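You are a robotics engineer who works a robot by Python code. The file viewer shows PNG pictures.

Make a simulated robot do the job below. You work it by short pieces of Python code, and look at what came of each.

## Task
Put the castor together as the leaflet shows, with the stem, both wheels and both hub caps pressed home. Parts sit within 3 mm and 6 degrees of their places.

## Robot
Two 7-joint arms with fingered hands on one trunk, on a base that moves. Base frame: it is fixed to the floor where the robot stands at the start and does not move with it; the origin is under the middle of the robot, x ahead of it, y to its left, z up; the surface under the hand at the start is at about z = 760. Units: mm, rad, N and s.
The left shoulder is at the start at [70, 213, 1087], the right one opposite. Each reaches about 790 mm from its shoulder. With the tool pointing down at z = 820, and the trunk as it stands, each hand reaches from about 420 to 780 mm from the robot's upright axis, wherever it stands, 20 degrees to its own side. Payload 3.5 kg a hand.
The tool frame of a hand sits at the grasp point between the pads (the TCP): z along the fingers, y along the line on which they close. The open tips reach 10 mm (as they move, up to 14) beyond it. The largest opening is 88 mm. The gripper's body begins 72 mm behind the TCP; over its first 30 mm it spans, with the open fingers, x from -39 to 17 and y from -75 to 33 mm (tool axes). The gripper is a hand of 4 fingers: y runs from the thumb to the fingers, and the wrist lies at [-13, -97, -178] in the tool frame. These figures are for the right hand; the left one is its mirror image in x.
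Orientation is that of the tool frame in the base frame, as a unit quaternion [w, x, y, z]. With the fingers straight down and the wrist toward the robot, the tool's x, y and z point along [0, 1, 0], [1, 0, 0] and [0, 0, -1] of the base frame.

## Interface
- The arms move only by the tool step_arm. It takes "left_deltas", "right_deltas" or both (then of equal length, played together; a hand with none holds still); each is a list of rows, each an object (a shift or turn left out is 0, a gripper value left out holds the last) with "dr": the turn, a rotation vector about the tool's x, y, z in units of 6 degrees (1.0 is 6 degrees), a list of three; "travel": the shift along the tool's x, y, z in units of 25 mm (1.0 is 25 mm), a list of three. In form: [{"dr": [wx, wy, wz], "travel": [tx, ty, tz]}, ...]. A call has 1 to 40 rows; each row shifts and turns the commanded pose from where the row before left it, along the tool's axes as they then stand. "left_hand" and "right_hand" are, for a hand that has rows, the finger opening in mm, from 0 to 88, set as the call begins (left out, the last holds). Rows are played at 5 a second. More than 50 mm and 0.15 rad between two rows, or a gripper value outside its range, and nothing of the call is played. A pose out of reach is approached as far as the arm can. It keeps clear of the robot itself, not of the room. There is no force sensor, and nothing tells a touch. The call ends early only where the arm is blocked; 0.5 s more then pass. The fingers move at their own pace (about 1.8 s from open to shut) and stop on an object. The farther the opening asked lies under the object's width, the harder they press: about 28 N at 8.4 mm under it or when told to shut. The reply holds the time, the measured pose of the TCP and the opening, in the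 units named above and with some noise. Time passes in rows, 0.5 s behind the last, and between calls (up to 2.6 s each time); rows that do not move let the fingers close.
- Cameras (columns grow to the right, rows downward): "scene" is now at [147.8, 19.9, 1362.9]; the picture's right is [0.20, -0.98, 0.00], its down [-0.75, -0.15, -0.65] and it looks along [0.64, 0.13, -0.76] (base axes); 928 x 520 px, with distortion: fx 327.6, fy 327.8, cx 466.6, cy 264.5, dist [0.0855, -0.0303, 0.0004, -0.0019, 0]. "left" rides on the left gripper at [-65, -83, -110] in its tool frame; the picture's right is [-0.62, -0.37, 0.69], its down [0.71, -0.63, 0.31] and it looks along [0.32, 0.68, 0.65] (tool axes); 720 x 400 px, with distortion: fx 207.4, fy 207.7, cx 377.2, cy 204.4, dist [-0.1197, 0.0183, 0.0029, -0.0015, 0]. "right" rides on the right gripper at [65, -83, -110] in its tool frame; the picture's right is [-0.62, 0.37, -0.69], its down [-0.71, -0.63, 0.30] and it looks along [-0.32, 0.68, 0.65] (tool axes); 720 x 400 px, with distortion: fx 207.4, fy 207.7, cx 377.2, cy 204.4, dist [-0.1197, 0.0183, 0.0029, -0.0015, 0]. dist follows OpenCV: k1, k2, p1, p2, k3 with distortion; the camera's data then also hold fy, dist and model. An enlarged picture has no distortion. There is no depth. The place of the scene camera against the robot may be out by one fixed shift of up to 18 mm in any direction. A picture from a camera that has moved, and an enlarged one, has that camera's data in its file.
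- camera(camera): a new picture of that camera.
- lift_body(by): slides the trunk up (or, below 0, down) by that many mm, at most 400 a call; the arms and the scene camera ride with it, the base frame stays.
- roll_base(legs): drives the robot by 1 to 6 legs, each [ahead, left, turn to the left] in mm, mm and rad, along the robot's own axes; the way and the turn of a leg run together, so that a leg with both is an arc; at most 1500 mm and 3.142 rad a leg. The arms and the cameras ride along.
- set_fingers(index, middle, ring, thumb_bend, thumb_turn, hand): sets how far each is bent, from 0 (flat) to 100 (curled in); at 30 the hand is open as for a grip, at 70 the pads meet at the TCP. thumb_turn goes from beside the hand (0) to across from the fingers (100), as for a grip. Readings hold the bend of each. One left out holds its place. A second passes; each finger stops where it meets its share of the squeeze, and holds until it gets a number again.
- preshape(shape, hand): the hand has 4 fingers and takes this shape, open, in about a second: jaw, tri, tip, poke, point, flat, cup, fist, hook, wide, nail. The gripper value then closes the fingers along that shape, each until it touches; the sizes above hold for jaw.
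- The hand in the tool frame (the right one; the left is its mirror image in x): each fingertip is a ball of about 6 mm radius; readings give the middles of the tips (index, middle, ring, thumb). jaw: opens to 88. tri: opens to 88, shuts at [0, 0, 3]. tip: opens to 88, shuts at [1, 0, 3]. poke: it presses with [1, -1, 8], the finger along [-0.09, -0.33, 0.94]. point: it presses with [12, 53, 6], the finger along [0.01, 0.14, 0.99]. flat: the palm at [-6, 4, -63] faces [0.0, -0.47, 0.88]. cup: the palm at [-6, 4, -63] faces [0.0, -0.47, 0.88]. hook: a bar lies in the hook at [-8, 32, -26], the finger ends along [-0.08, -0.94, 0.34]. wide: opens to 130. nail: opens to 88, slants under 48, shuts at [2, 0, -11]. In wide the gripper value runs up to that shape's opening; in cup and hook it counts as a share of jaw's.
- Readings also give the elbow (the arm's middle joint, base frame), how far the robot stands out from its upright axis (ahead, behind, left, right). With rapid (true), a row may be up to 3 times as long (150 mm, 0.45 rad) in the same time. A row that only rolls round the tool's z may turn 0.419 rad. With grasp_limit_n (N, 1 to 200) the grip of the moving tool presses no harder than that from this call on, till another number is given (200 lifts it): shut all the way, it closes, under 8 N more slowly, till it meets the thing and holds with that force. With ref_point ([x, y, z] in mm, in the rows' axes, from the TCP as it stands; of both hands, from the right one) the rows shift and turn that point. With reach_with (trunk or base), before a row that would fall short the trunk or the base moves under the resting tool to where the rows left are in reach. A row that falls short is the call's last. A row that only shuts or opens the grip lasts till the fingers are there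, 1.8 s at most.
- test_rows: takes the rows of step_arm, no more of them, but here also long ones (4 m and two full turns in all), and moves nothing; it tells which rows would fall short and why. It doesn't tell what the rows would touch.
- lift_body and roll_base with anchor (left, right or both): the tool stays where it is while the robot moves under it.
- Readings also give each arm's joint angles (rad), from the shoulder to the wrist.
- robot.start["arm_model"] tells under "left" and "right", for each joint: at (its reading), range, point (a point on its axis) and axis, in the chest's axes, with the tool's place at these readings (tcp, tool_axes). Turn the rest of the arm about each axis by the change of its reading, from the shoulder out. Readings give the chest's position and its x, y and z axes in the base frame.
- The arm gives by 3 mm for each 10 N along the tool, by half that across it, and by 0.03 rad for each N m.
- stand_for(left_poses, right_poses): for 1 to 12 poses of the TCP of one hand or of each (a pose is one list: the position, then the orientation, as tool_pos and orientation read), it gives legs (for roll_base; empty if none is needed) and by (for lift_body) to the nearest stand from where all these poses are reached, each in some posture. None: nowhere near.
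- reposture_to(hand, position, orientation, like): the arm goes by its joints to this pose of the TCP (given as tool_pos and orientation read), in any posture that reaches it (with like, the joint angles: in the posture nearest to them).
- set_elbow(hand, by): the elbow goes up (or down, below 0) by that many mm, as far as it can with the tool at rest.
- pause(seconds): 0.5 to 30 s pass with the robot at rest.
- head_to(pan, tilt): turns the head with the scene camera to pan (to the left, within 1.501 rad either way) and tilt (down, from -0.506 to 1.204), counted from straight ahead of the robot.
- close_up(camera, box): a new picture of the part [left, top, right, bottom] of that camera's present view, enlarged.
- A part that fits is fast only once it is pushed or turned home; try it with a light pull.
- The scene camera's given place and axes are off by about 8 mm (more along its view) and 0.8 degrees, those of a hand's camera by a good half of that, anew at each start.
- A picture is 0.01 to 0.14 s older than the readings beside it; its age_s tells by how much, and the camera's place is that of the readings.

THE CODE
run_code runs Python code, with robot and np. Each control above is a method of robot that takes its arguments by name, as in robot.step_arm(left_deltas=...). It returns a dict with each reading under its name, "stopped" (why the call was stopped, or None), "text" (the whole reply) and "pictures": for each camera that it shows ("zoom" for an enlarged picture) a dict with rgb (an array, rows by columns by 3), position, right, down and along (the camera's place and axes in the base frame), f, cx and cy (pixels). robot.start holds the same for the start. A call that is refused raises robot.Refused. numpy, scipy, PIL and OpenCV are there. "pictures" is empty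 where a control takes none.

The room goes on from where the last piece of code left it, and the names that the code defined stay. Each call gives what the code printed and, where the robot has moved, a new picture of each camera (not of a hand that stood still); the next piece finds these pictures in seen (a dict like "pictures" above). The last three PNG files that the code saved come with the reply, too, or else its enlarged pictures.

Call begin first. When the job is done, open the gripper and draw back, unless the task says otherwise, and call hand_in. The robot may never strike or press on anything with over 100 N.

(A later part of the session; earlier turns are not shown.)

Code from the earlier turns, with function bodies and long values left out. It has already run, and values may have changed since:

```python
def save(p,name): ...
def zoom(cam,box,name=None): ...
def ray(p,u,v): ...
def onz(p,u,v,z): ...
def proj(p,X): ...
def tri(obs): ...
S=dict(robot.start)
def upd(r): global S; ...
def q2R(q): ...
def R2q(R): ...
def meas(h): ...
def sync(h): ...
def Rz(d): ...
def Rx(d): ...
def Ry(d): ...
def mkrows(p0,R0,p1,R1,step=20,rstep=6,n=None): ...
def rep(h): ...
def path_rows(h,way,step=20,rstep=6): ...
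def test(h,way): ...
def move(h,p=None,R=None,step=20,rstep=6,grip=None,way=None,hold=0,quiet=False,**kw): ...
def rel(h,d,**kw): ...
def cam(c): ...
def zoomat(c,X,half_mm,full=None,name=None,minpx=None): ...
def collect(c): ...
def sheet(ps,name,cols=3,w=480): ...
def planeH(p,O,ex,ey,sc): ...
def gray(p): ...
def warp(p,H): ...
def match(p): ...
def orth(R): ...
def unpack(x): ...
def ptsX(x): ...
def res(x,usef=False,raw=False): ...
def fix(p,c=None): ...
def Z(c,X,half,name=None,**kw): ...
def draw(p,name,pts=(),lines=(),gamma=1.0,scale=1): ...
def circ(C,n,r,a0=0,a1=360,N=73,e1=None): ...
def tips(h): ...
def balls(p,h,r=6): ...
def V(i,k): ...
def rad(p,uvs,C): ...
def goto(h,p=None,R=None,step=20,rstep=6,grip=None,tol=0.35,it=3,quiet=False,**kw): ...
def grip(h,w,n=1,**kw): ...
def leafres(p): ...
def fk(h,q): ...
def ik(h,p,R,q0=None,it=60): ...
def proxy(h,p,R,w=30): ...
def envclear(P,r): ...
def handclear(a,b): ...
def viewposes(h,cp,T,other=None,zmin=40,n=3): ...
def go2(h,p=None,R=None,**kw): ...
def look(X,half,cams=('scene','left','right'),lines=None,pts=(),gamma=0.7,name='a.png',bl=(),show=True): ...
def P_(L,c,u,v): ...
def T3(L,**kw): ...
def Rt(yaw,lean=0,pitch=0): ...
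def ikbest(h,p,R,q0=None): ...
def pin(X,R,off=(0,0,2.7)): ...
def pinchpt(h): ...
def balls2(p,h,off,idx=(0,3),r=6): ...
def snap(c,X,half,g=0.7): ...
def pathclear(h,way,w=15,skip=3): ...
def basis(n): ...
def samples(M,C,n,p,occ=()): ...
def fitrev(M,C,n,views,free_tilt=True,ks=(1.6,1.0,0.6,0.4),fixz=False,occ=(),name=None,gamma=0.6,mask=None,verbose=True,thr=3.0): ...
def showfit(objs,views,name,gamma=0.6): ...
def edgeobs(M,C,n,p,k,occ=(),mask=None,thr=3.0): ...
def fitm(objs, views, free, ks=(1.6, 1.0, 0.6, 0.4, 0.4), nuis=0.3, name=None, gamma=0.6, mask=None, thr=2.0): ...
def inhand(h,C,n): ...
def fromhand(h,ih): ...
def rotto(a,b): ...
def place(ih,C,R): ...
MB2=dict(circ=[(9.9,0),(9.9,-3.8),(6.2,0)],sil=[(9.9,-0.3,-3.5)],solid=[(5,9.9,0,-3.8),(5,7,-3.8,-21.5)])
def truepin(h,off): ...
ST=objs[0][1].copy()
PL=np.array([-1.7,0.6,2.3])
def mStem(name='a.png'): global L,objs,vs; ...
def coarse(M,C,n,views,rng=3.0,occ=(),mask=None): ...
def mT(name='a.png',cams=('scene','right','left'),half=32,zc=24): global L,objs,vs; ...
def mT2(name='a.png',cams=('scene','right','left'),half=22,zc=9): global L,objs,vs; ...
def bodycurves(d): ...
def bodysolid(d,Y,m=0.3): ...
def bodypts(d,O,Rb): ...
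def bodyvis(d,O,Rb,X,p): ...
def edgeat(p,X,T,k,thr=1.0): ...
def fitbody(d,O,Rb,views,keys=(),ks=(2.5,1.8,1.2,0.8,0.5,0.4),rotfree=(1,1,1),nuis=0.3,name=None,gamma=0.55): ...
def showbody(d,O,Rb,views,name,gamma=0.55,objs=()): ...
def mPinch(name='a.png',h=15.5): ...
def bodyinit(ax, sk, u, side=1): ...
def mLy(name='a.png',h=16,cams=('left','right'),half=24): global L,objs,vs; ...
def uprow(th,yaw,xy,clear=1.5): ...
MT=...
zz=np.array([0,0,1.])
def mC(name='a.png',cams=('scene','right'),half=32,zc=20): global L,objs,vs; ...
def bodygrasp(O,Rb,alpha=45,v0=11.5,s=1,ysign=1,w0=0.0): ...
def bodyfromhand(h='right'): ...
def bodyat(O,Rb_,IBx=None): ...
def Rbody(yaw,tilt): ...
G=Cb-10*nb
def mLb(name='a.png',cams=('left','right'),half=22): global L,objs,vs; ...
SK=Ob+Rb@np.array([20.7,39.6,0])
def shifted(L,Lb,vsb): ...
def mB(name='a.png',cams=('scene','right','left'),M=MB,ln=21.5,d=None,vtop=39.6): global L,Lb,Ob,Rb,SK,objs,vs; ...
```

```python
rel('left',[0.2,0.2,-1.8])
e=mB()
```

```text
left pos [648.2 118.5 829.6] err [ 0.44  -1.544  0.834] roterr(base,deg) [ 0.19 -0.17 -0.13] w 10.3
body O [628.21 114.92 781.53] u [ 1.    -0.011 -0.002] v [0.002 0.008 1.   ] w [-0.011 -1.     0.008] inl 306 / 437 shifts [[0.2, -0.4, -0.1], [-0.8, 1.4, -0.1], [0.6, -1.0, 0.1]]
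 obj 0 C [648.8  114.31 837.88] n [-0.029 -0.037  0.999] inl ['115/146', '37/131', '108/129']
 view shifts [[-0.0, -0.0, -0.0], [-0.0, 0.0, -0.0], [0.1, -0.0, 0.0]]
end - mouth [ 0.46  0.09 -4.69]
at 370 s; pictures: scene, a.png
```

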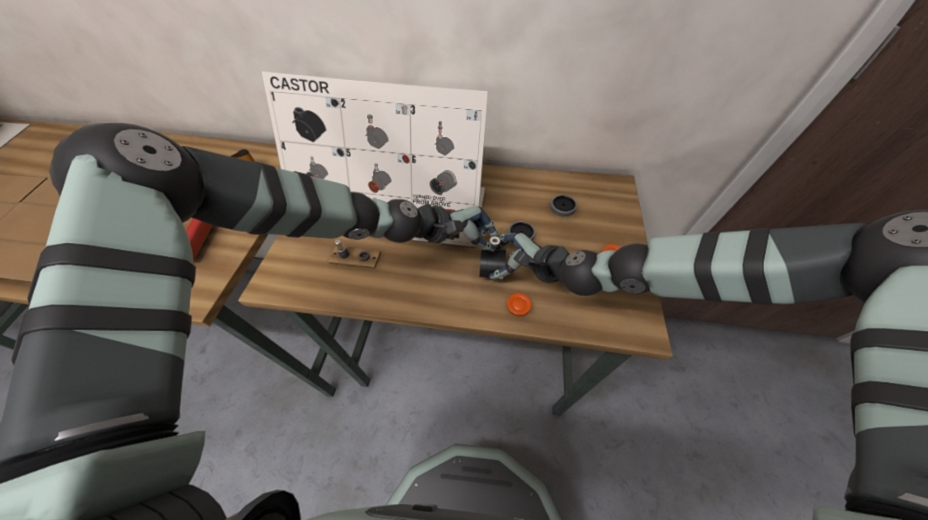

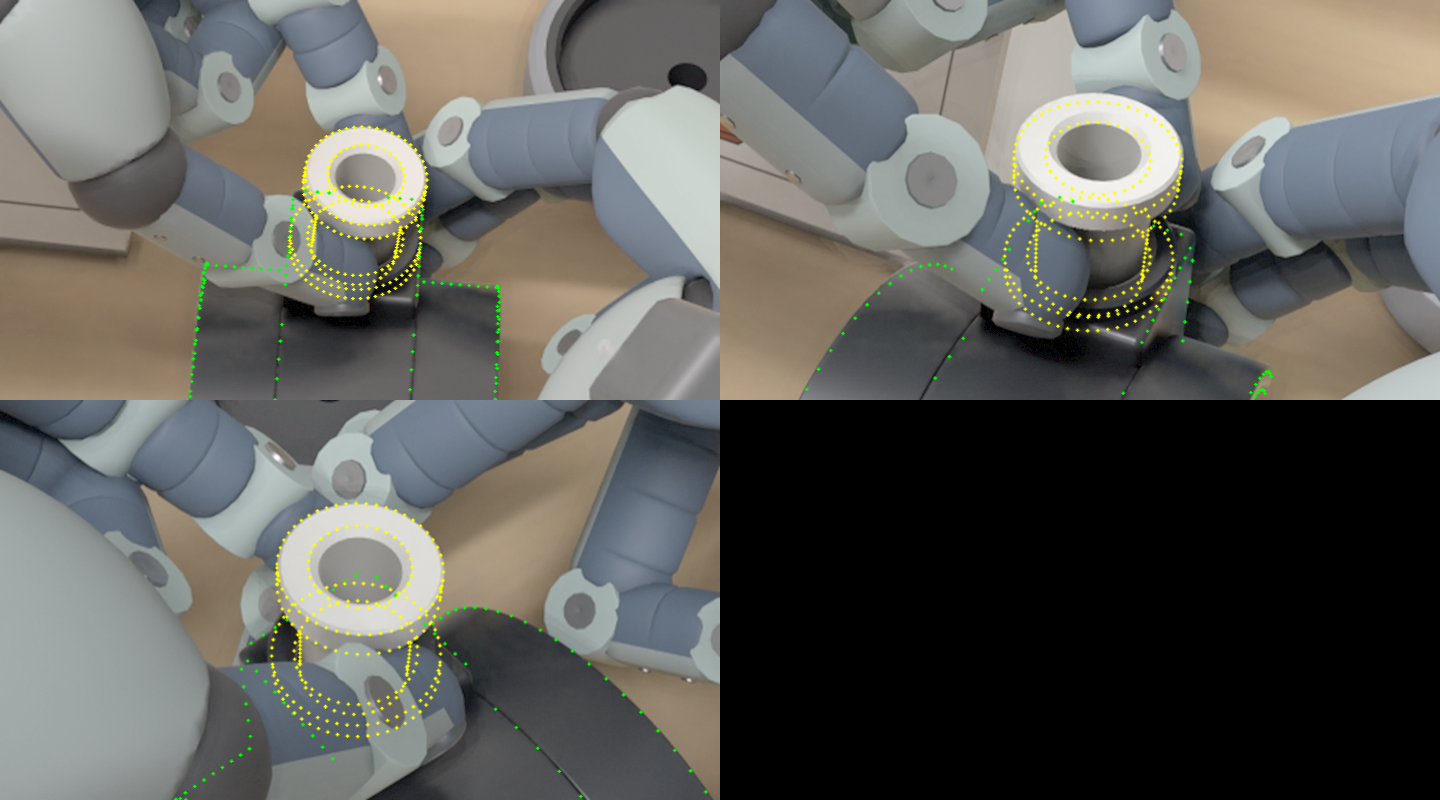

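```python
grip('left',17,3)
upd(robot.pause(seconds=0.5))
grip('left',32,3)
d=look(SK+[0,0,5],30,cams=('scene','left','right'),gamma=0.6)
```

```text
left w 15.2 [[0.4, 15.1, 4.2], [7.4, -3.3, -44.0], [22.0, -4.7, -50.0], [0.0, -15.6, 3.7]] [60.0, 96.0, 98.0, 63.0, 100.0]
left w 34.7 [[0.2, 22.5, 3.1], [7.3, -3.5, -39.7], [21.3, -6.3, -46.2], [0.1, -22.7, 2.7]] [54.0, 93.0, 95.0, 54.0, 100.0]
at 373 s; pictures: scene, left, a.png
```

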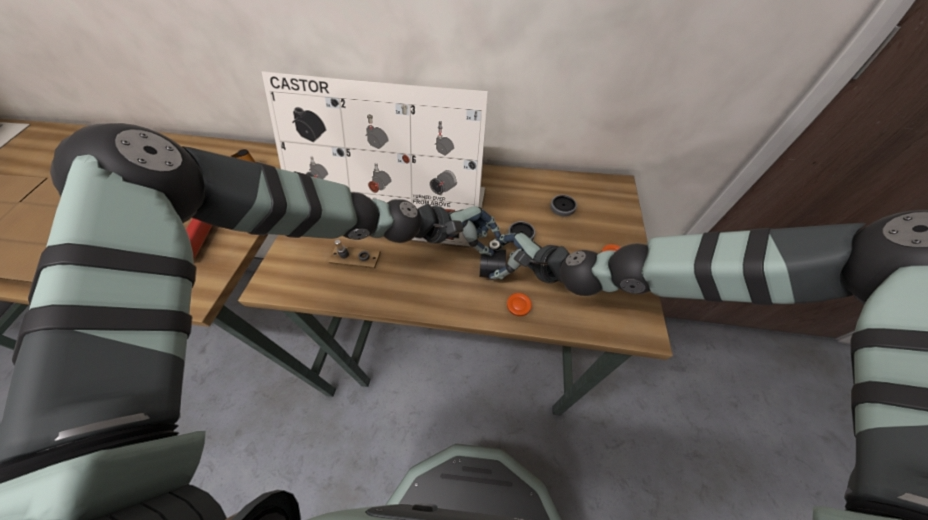

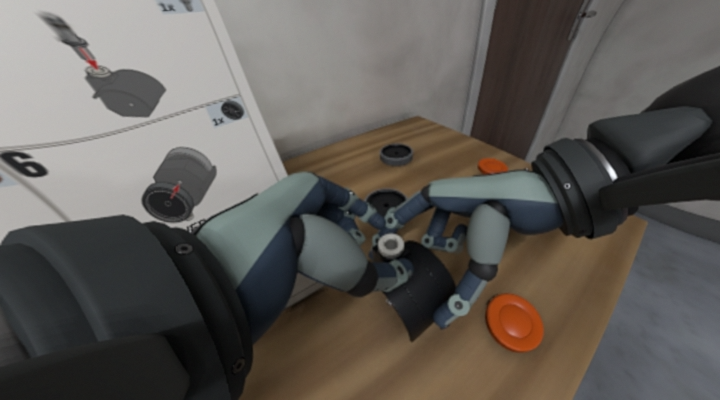

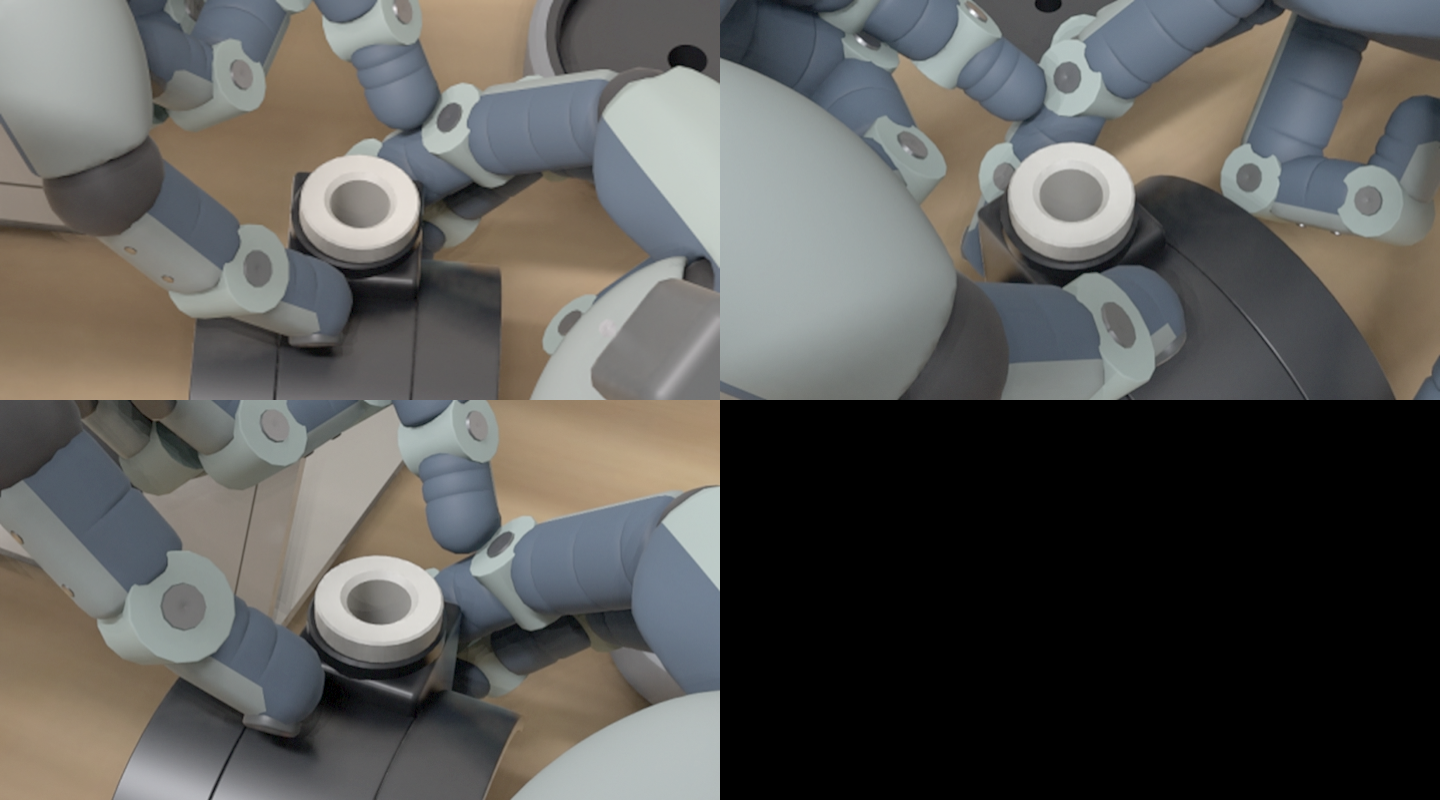

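```python
rel('left',[0,8,35])
pr,Rr=meas('right');oth=proxy('right',pr,Rr,60)
for yaw in(-15,-25,-35):
  for lean in (0,-15,-25,-35):
    R=Rt(yaw,lean)
    o=[]
    for X in (SK+[0,0,4+20], np.array([635.1,435.6,799])):
        p=pin(X,R);px=proxy('left',p,R,12)
        q,e,mg=ik('left',p,R)
        o.append((np.round(envclear(*[a[3:] for a in px])).tolist(),round(handclear(px,oth)),round(e,4),round(mg,2)))
    print(yaw,lean,o)
print(ST,G,PL)
```

```text
left pos [647.  126.3 861.3] err [-0.76  -1.744 -2.466] roterr(base,deg) [ 0.41 -0.14  0.03] w 33.7
-15 0 [([100.0, 49.0], -19, np.float64(0.0019), np.float64(0.34)), ([54.0, 51.0], 265, np.float64(0.0), np.float64(0.7))]
-15 -15 [([99.0, 45.0], 4, np.float64(0.0001), np.float64(0.53)), ([52.0, 47.0], 297, np.float64(0.0), np.float64(0.77))]
-15 -25 [([93.0, 42.0], 19, np.float64(0.0), np.float64(0.65)), ([47.0, 44.0], 302, np.float64(0.0), np.float64(0.86))]
-15 -35 [([87.0, 38.0], 19, np.float64(0.0002), np.float64(0.75)), ([41.0, 40.0], 302, np.float64(0.0001), np.float64(1.0))]
-25 0 [([100.0, 48.0], -15, np.float64(0.0004), np.float64(0.38)), ([54.0, 50.0], 283, np.float64(0.0), np.float64(0.72))]
-25 -15 [([99.0, 42.0], 14, np.float64(0.0), np.float64(0.56)), ([52.0, 44.0], 299, np.float64(0.0), np.float64(0.82))]
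-25 -25 [([93.0, 38.0], 17, np.float64(0.001), np.float64(0.66)), ([47.0, 40.0], 300, np.float64(0.0), np.float64(0.94))]
-25 -35 [([87.0, 34.0], 17, np.float64(0.0001), np.float64(0.74)), ([41.0, 36.0], 300, np.float64(0.0001), np.float64(1.07))]
-35 0 [([100.0, 46.0], -4, np.float64(0.0002), np.float64(0.42)), ([54.0, 49.0], 289, np.float64(0.0001), np.float64(0.75))]
-35 -15 [([99.0, 40.0], 15, np.float64(0.0), np.float64(0.57)), ([52.0, 42.0], 294, np.float64(0.0), np.float64(0.88))]
-35 -25 [([93.0, 35.0], 15, np.float64(0.0008), np.float64(0.65)), ([47.0, 37.0], 298, np.float64(0.0001), np.float64(1.03))]
-35 -35 [([87.0, 31.0], 14, np.float64(0.0006), np.float64(0.72)), ([41.0, 33.0], 298, np.float64(0.0017), np.float64(0.96))]
[635.079 435.562 812.736] [574.912 303.114 769.94 ] [-1.7  0.6  2.3]
at 374 s; pictures: scene, left
```

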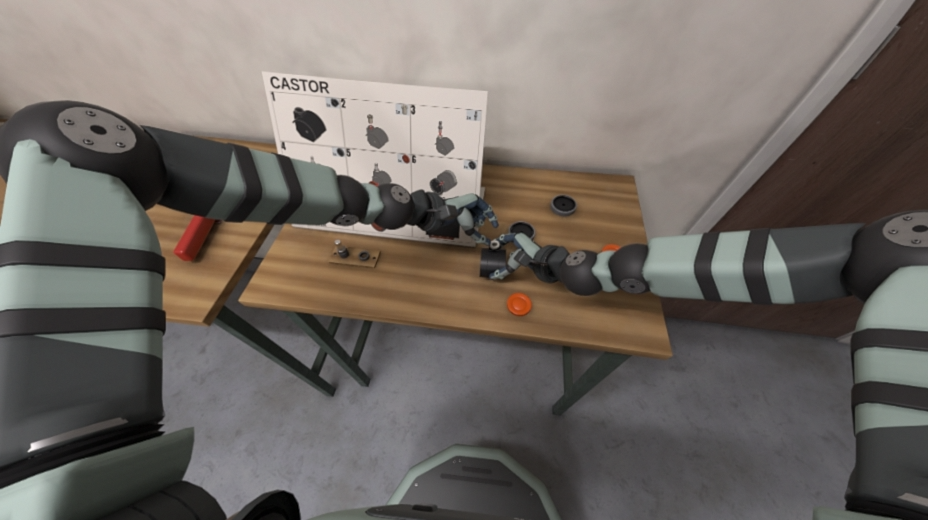

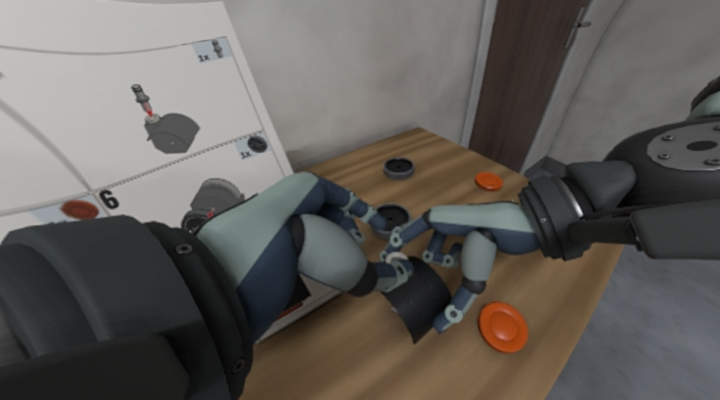

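```python
RS=Rt(-20,-28)
G=ST-[0,0,13.5]
pg=pin(G,RS,PL)
way=[(np.array([640,170,885.]),RS),(pg+[0,0,70],RS),(pg+[0,0,32],RS)]
print(pathclear('left',way,30)); print(test('left',way)[:300])
move('left',way=way,step=25,grip=30)
L=look(G,30,cams=('scene','left'),show=False)
C_=coarse(MT,ST,zz,list(L.values()),3)
objs,vs=fitm([(MT,C_,zz)],list(L.values()),['xyzt'],name='a.png',gamma=0.8)
```

```text
[[98.0, 37.0], [115.0, 60.0], [77.0, 49.0]]
every row is in reach
left fingertips at the last pose, as now bent (base frame): [[655.0, 428.0, 830.0], [641.0, 461.0, 865.0], [643.0, 476.0, 865.0], [613.0, 443.0, 831.0]]
left pos [634.5 435.3 836.7] err [-0.898 -2.892  4.231] roterr(base,deg) [ 0.09 -0.   -0.14] w 30.8
 obj 0 C [637.   437.11 810.81] n [0.067 0.041 0.997] inl ['97/186', '57/123']
 view shifts [[-0.0, 0.1, 0.0], [0.0, -0.1, -0.0]]
at 379 s; pictures: scene, left, a.png
```

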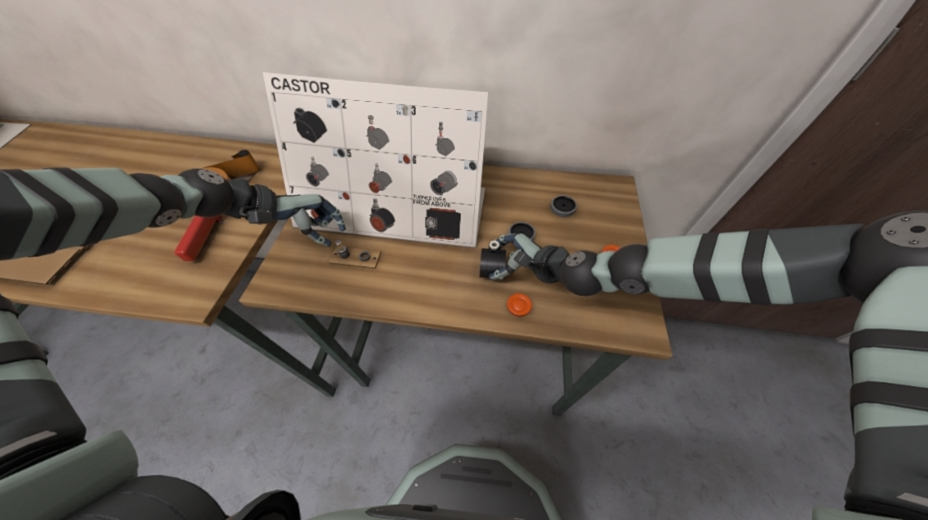

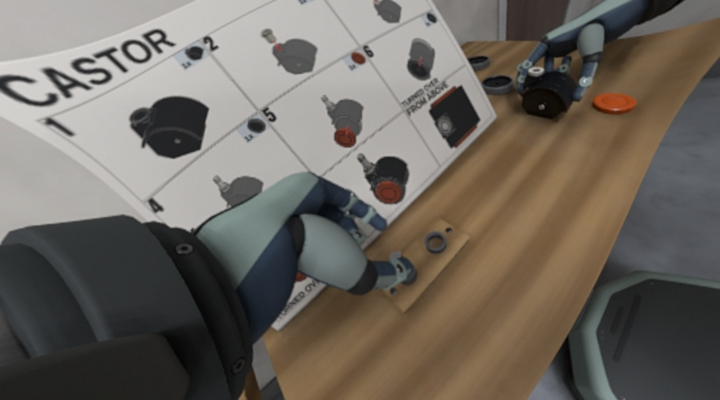

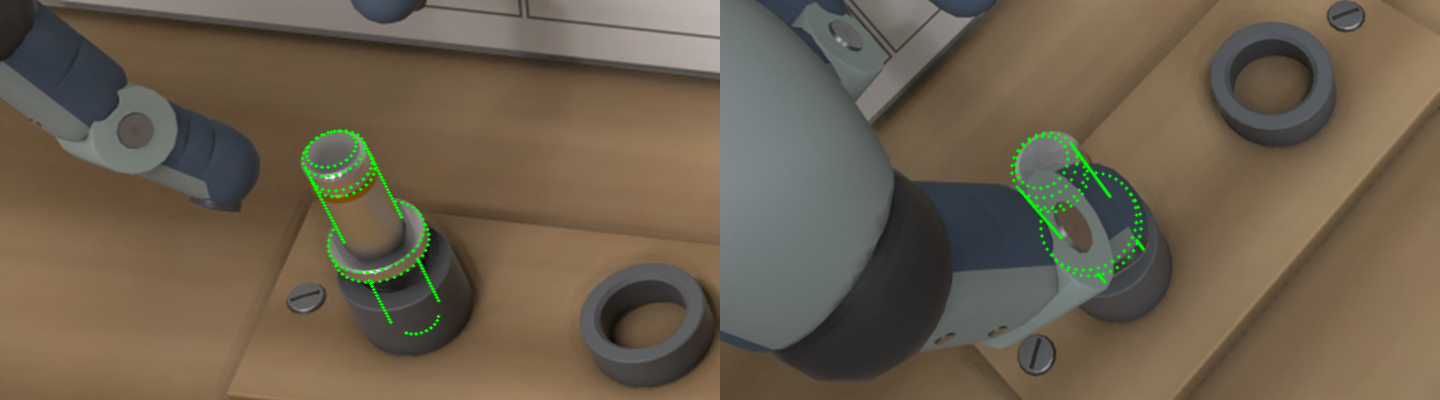

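```python
move('left',pg+[0,0,4],step=10,hold=2)
def mStem(name='a.png'):
    global objs,vs,L
    L=look(G,22,cams=('scene','left'),show=False)
    C_=coarse(MT,ST,zz,list(L.values()),2.5)
    objs,vs=fitm([(MT,C_,[0,0,1])],list(L.values()),['xyzt'],name=name,gamma=0.8)
    shl=vs[1]['position']-L['left']['position']
    eb=objs[0][1]-13.5*objs[0][2]-shl-truepin('left',PL)
    e=meas('left')[1].T@eb;print('stem - pinch tool',e,'base',eb);return e
e=mStem()
```

```text
left pos [634.4 435.5 805.4] err [-0.998 -2.692  0.931] roterr(base,deg) [ 0.09 -0.   -0.14] w 30.8
 obj 0 C [636.53 436.42 811.39] n [0.021 0.014 1.   ] inl ['121/202', '90/160']
 view shifts [[0.3, 0.0, 0.2], [-0.3, -0.0, -0.2]]
stem - pinch tool [6.391 1.149 3.435] base [ 2.466  3.397 -6.028]
at 380 s; pictures: scene, left, a.png
```

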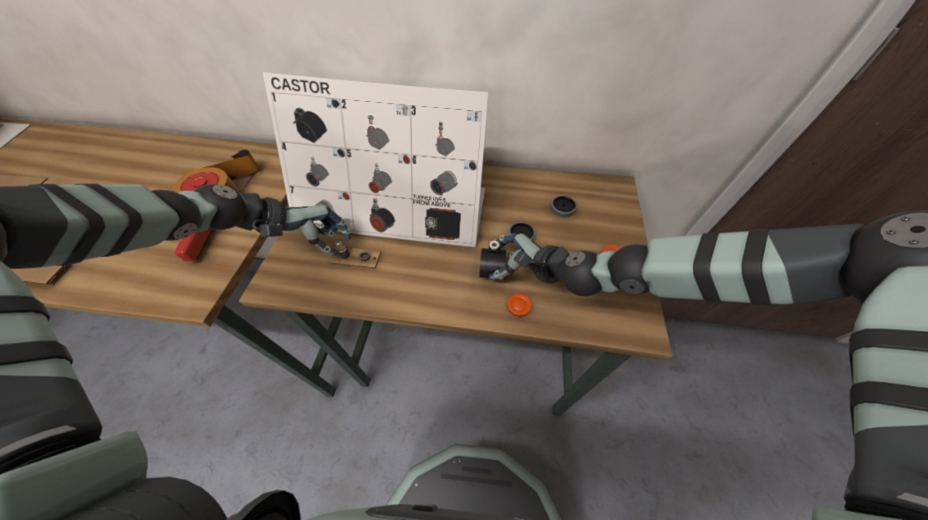

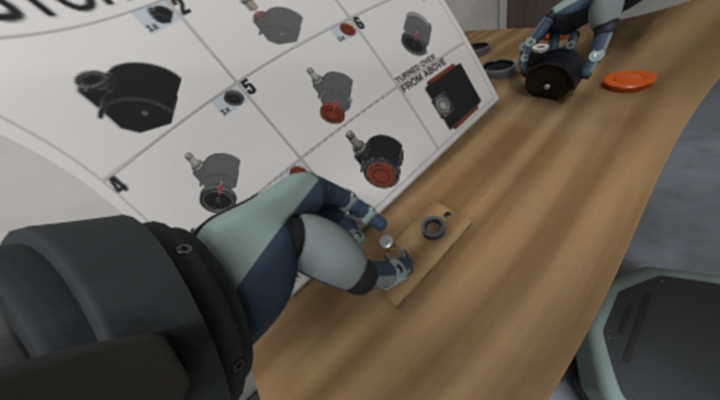

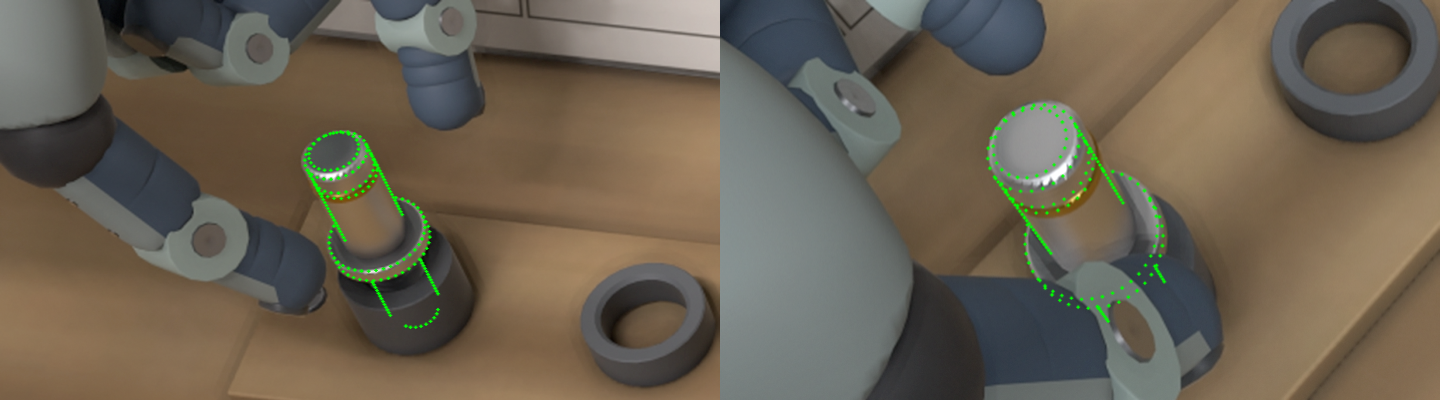

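```python
rel('left',[2.0,3.0,-4.8],hold=1)
e=mStem()
```

```text
left pos [638.2 438.5 800.4] err [ 0.802 -2.692  0.731] roterr(base,deg) [ 0.34  0.07 -0.01] w 30.8
 obj 0 C [635.72 436.13 811.97] n [0.003 0.005 1.   ] inl ['130/201', '92/169']
 view shifts [[0.2, 0.2, 0.3], [-0.2, -0.2, -0.3]]
stem - pinch tool [-0.078 -1.962  0.504] base [-1.949  0.387 -0.403]
at 381 s; pictures: scene, left, a.png
```

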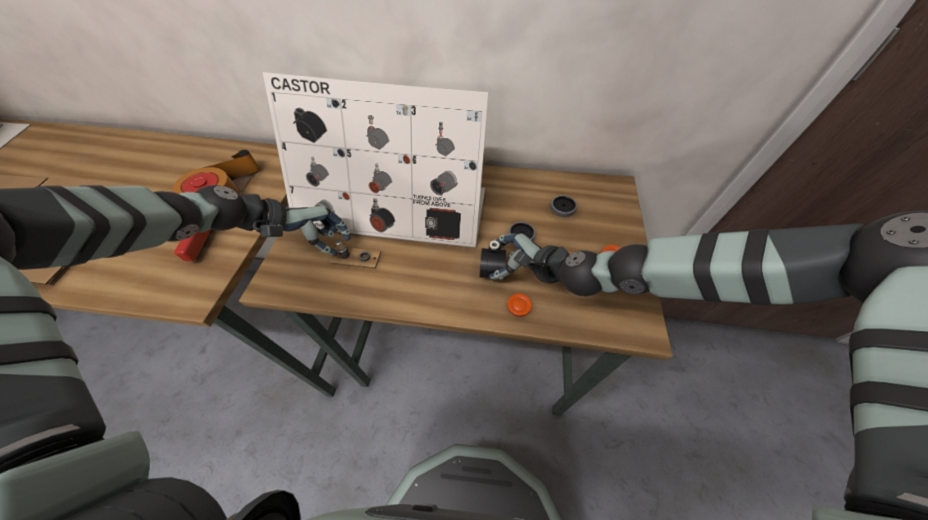

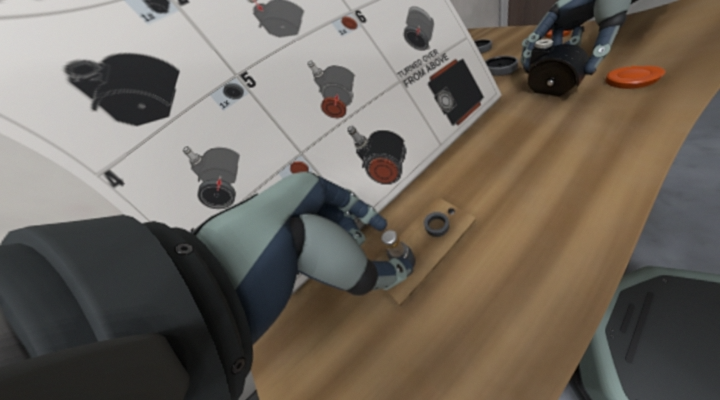

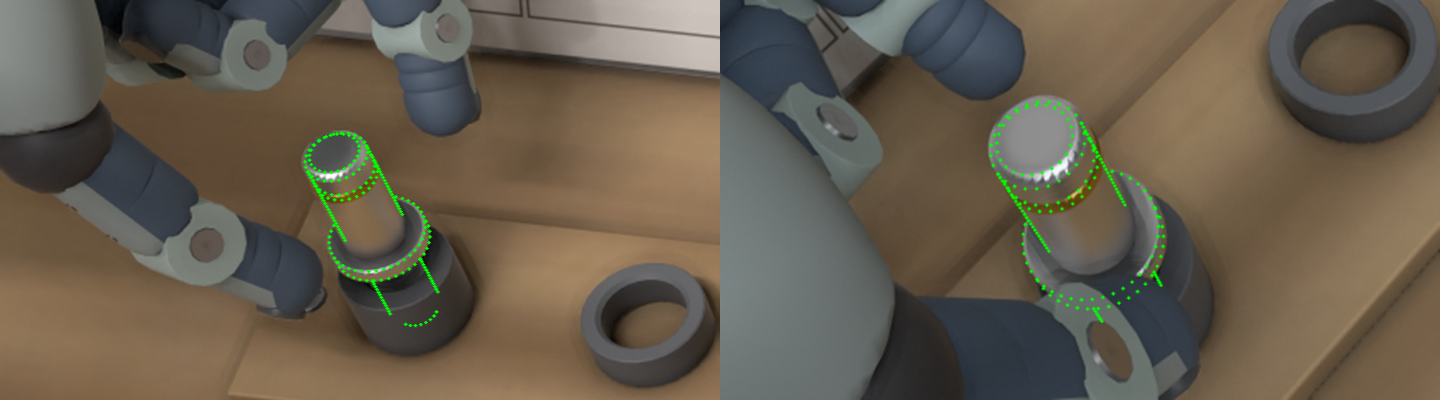

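```python
rel('left',[-0.8,0.2,0],hold=1)
grip('left',17,3)
e=mStem()
```

```text
left pos [637.  439.2 800.4] err [ 0.402 -2.192  0.731] roterr(base,deg) [ 0.31 -0.08  0.03] w 30.8
left w 17.5 [[-0.7, 14.1, 2.8], [7.1, -3.6, -38.8], [21.1, -6.3, -45.8], [-0.3, -14.7, 2.0]] [62.0, 93.0, 95.0, 62.0, 100.0]
 obj 0 C [636.12 436.22 811.69] n [0.008 0.007 1.   ] inl ['138/197', '66/156']
 view shifts [[0.3, 0.1, 0.3], [-0.3, -0.1, -0.3]]
stem - pinch tool [-0.169 -0.245  1.011] base [-0.443 -0.5   -0.815]
at 383 s; pictures: scene, left, a.png
```

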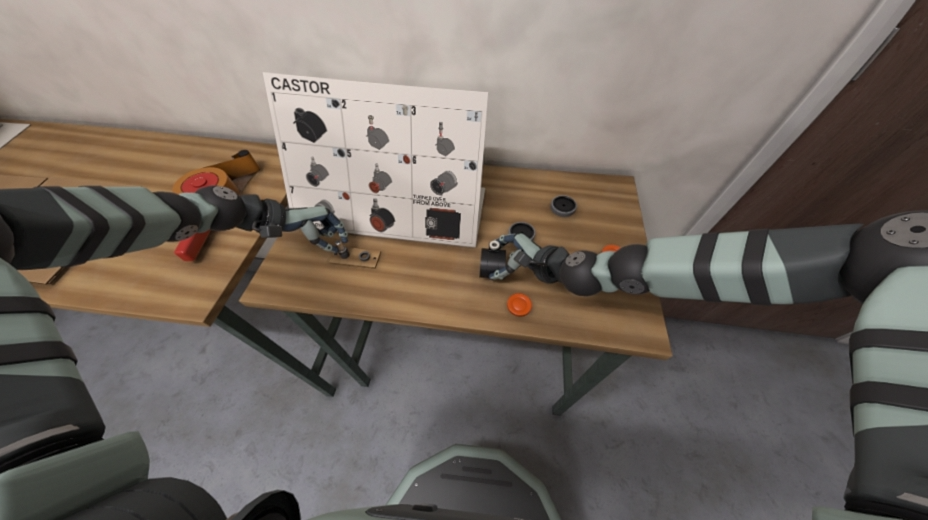

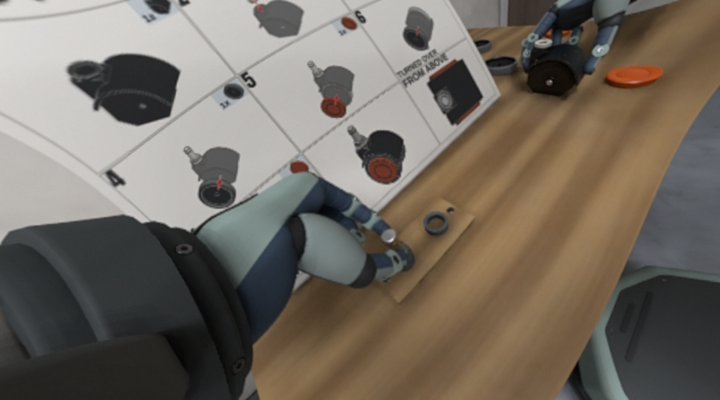

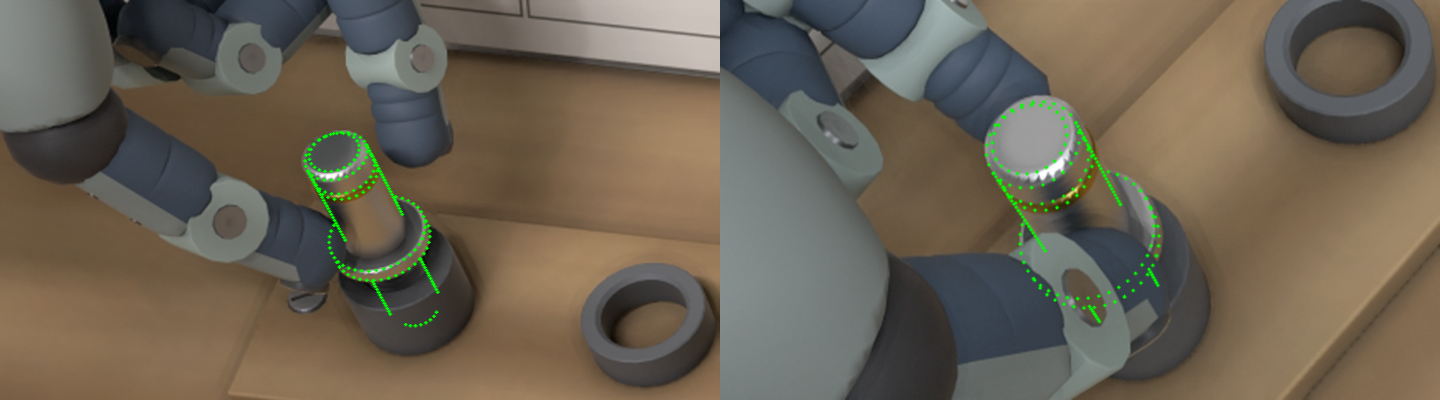

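```python
print(tips('left'))
L=look(G,18,cams=('scene','left','right'),bl=('left',))
```

```text
[[649.694 432.674 798.35 ]
 [642.048 463.457 831.496]
 [644.854 479.087 831.15 ]
 [622.874 443.193 798.872]]
at 383 s; pictures: a.png
```

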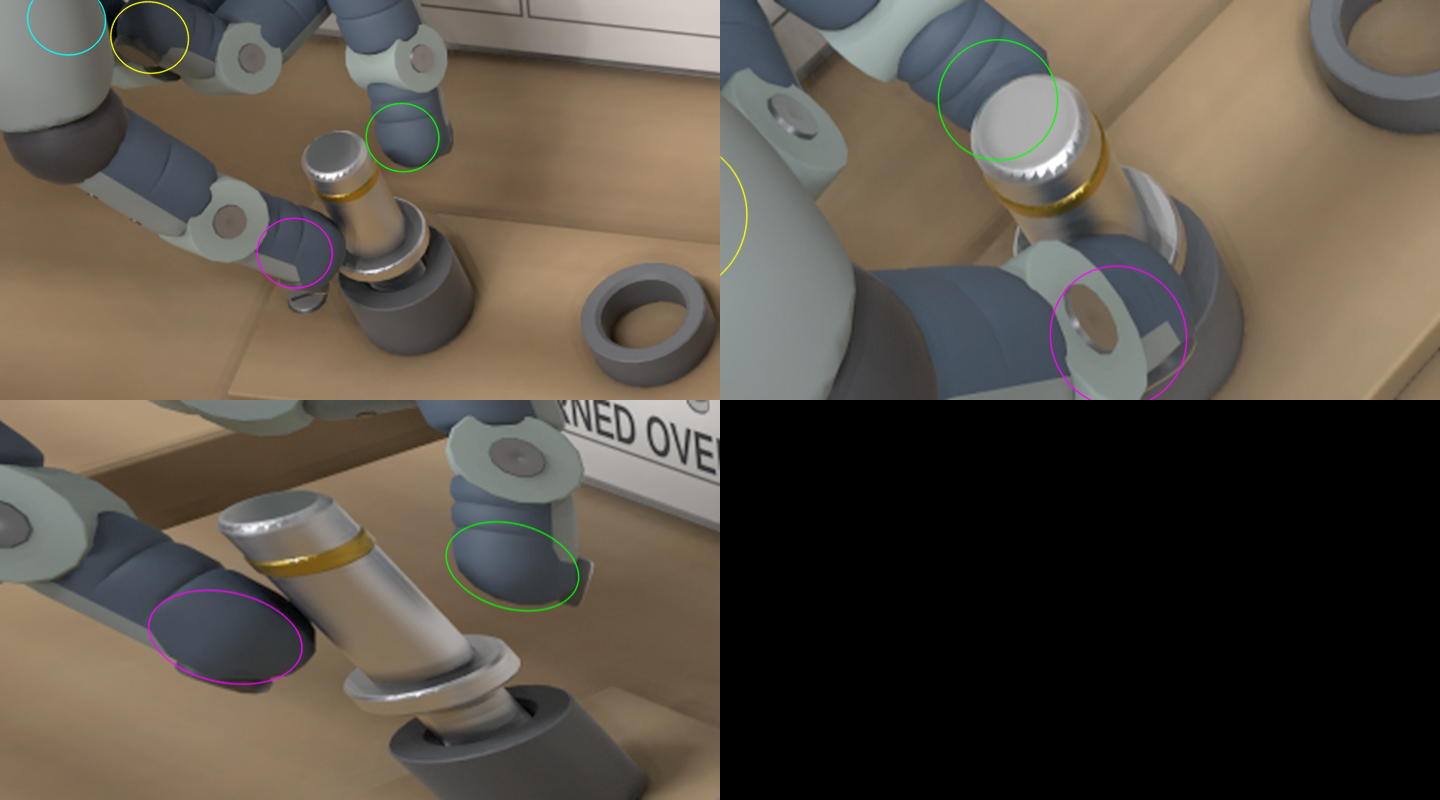

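```python
rel('left',[-1.2,0.5,0],hold=1)
grip('left',0,6,grasp_limit_n=3)
L=look(G,18,cams=('scene','left','right'),show=False)
C_=coarse(MT,ST,zz,list(L.values())[:2],2.5)
objs,vs=fitm([(MT,C_,[0,0,1])],list(L.values()),['xyzt'],name='a.png',gamma=0.8)
print(rep('right'))
```

```text
left pos [637.6 440.1 800.1] err [ 2.202 -1.792  0.431] roterr(base,deg) [ 0.15 -0.09 -0.12] w 18.1
left w 6.7 [[-1.0, 8.1, 4.6], [7.2, -2.8, -43.9], [21.3, -4.9, -51.5], [0.0, -11.1, 1.8]] [67.0, 97.0, 99.0, 66.0, 100.0]
 obj 0 C [636.15 436.83 810.7 ] n [0.014 0.004 1.   ] inl ['118/197', '77/164', '68/152']
 view shifts [[-0.2, 0.6, 0.2], [-0.5, -0.5, -0.3], [0.7, -0.1, 0.1]]
right pos [627.4 113.9 796. ] err [ 1.035 -0.621  0.166] roterr(base,deg) [ 0.09  0.07 -0.07] w 60.9
None
at 386 s; pictures: scene, left, a.png
```

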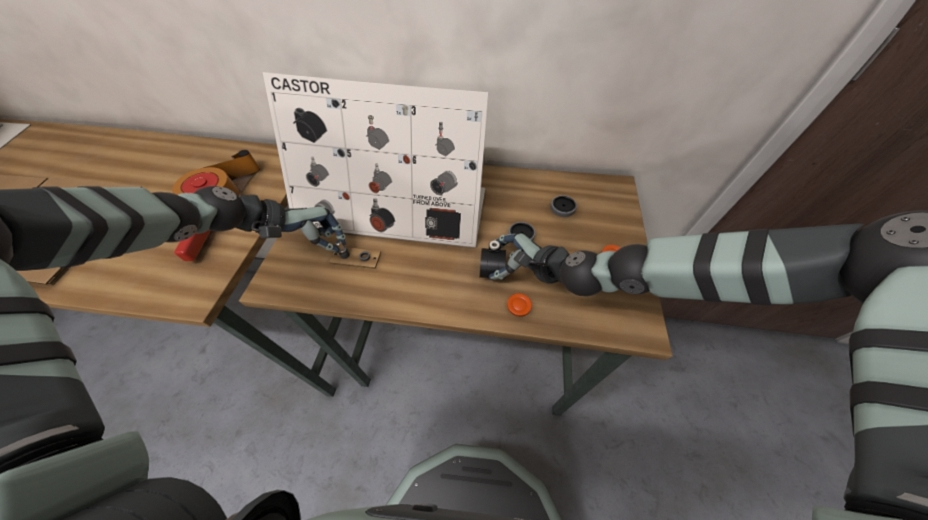

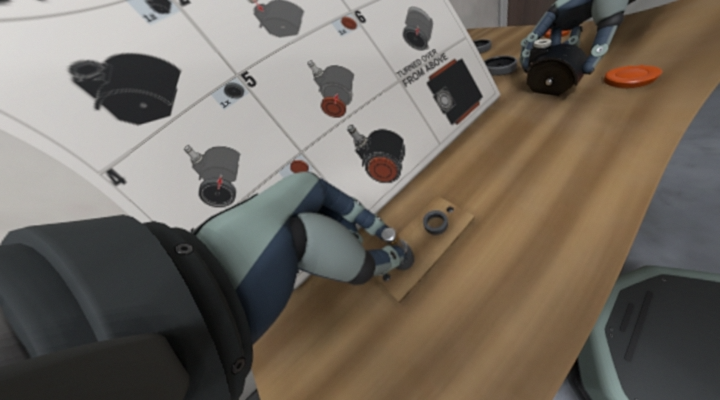

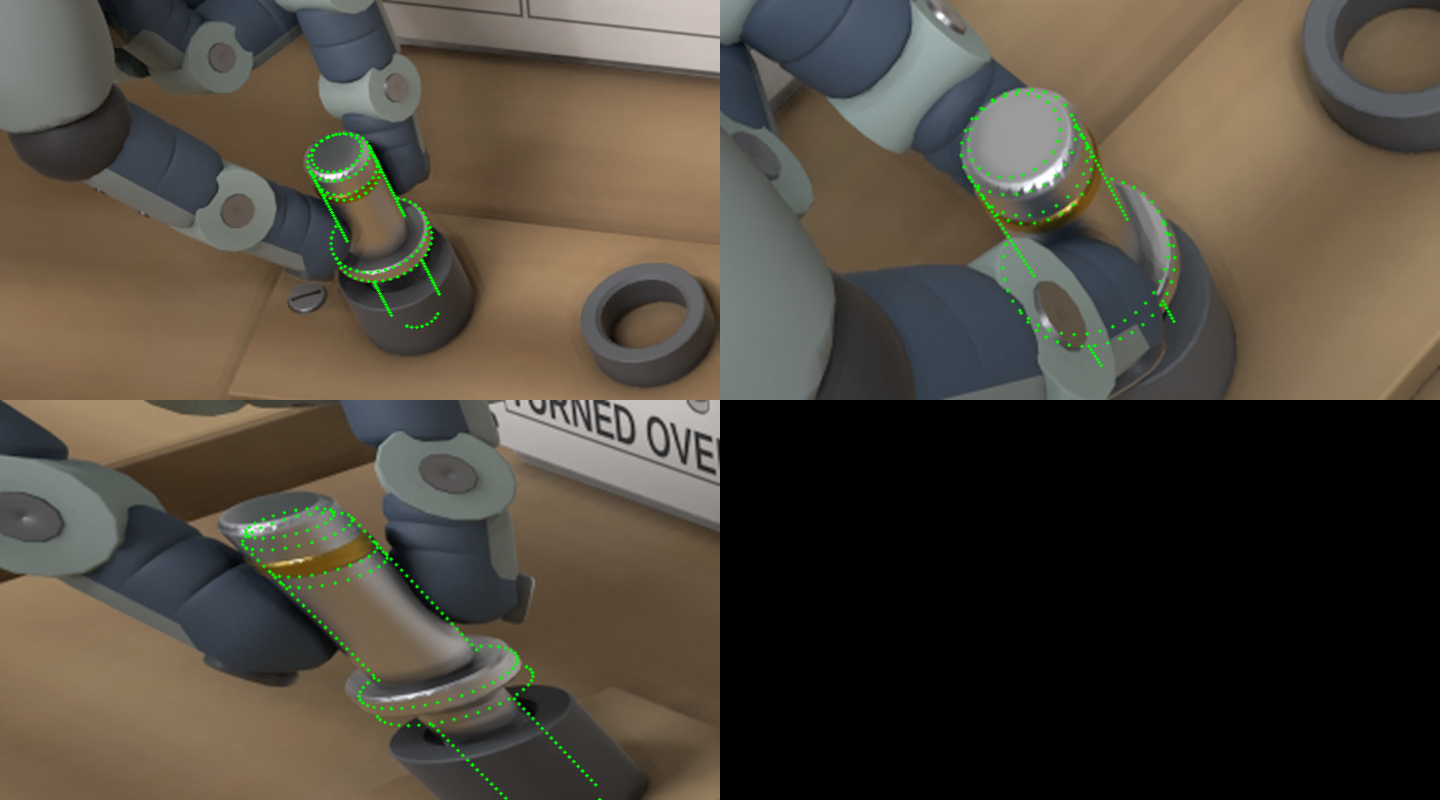

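```python
IH=inhand('left',objs[0][1]+[0,0,0.8],zz)
rel('left',[0,0,32],step=5)
C_,n_=fromhand('left',IH)
L=look(C_-20*n_,28,cams=('scene','left','right'),show=False)
V_=list(L.values())
C_=coarse(MT,C_,n_,V_,3)
objs,vs=fitm([(MT,C_,n_)],V_,['xyzt'],ks=(2.5,1.6,1,0.6,0.4,0.4),name='a.png',gamma=0.8)
```

```text
left pos [635.3 439.2 831.4] err [-0.098 -2.692 -0.269] roterr(base,deg) [ 0.13 -0.07 -0.06] w 6.3
 obj 0 C [633.81 433.92 844.55] n [ 0.019 -0.012  1.   ] inl ['122/209', '81/163', '147/224']
 view shifts [[0.2, 0.1, 0.2], [0.3, -0.1, 0.2], [-0.5, 0.0, -0.3]]
at 387 s; pictures: scene, left, a.png
```

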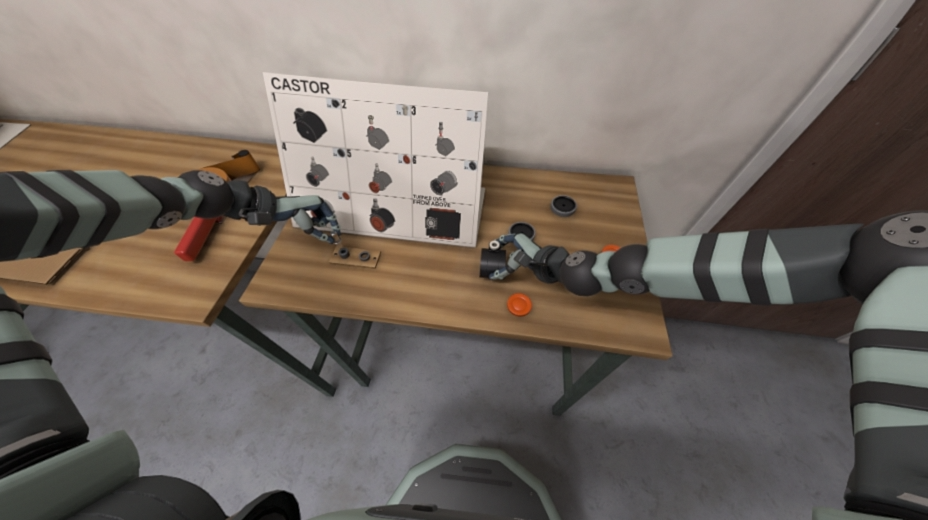

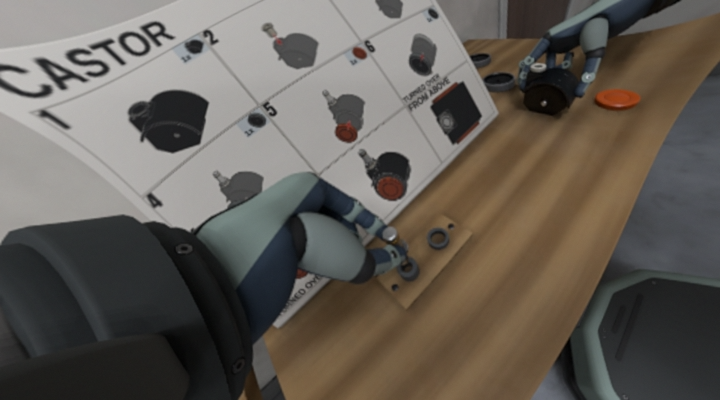

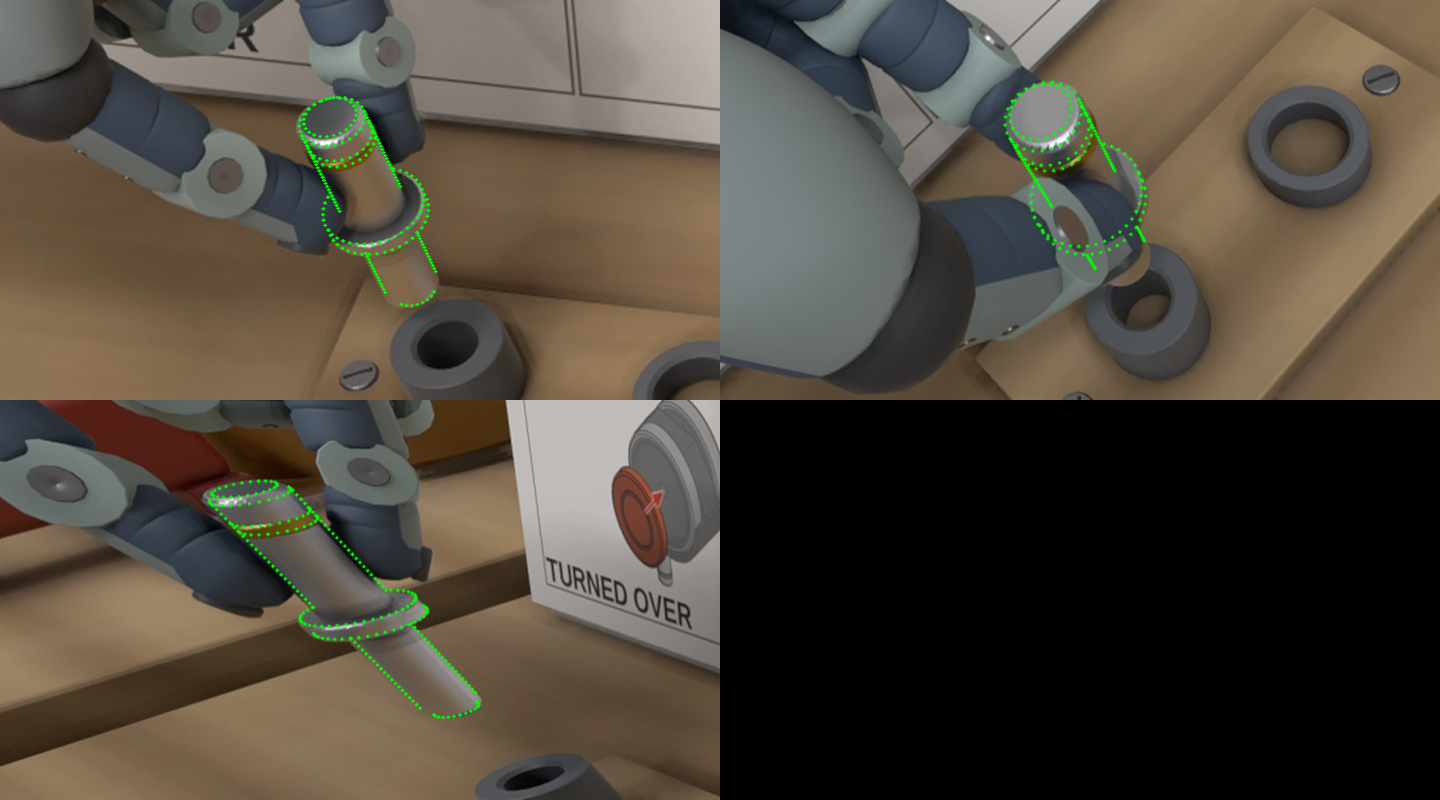

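```python
IH=inhand('left',objs[0][1],objs[0][2])
BT=SK+[0,0,3.8]
sync('left')
pt=place(IH,BT+[0,0,45.6+10],RS)
way=[(np.array([632,400,865.]),RS),(pt+[-5,60,8],RS),(pt+[0,0,4],RS),(pt,RS)]
print(pathclear('left',way,10),test('left',way)[:100])
move('left',way=way,step=14,hold=2)
def mT(name='a.png',cams=('scene','right','left'),half=34,zc=24):
    global objs,vs,L,BT
    L=look(BT+[0,0,zc],half,cams=cams,show=False);V_=list(L.values())
    C_,n_=fromhand('left',IH);C_=coarse(MT,C_,n_,V_,4)
    B_=coarse(MB2,BT,np.array([0,0,1.]),V_,3.0,occ=[(MT,C_,n_)])
    objs,vs=fitm([(MB2,B_,[0,0,1]),(MT,C_,n_)],V_,['xyz','xyzt'],name=name,gamma=0.7,nuis=0.1)
    e=objs[1][1]-45.6*objs[1][2]-objs[0][1]; print('pin end - bushing top',e.round(2)); return e
e=mT()
```

```text
[[76.0, 57.0], [109.0, 60.0], [115.0, 51.0], [111.0, 49.0]] every row is in reach
left fingertips at the last pose, as now bent (base frame): [[658.0, 116.0, 86
left pos [652.6 121.8 867.4] err [2.158 1.537 0.068] roterr(base,deg) [ 0.38 -0.17  0.04] w 4.4
 obj 0 C [649.17 114.92 826.08] n [ 0. -0.  1.] inl ['83/98', '40/79', '79/93']
 obj 1 C [651.8  115.84 879.55] n [ 0.032 -0.018  0.999] inl ['112/197', '101/179', '79/163']
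 view shifts [[0.1, 0.1, 0.4], [-0.7, 0.8, -0.7], [0.6, -0.8, 0.3]]
pin end - bushing top [1.18 1.73 7.9 ]
at 394 s; pictures: scene, left, a.png
```

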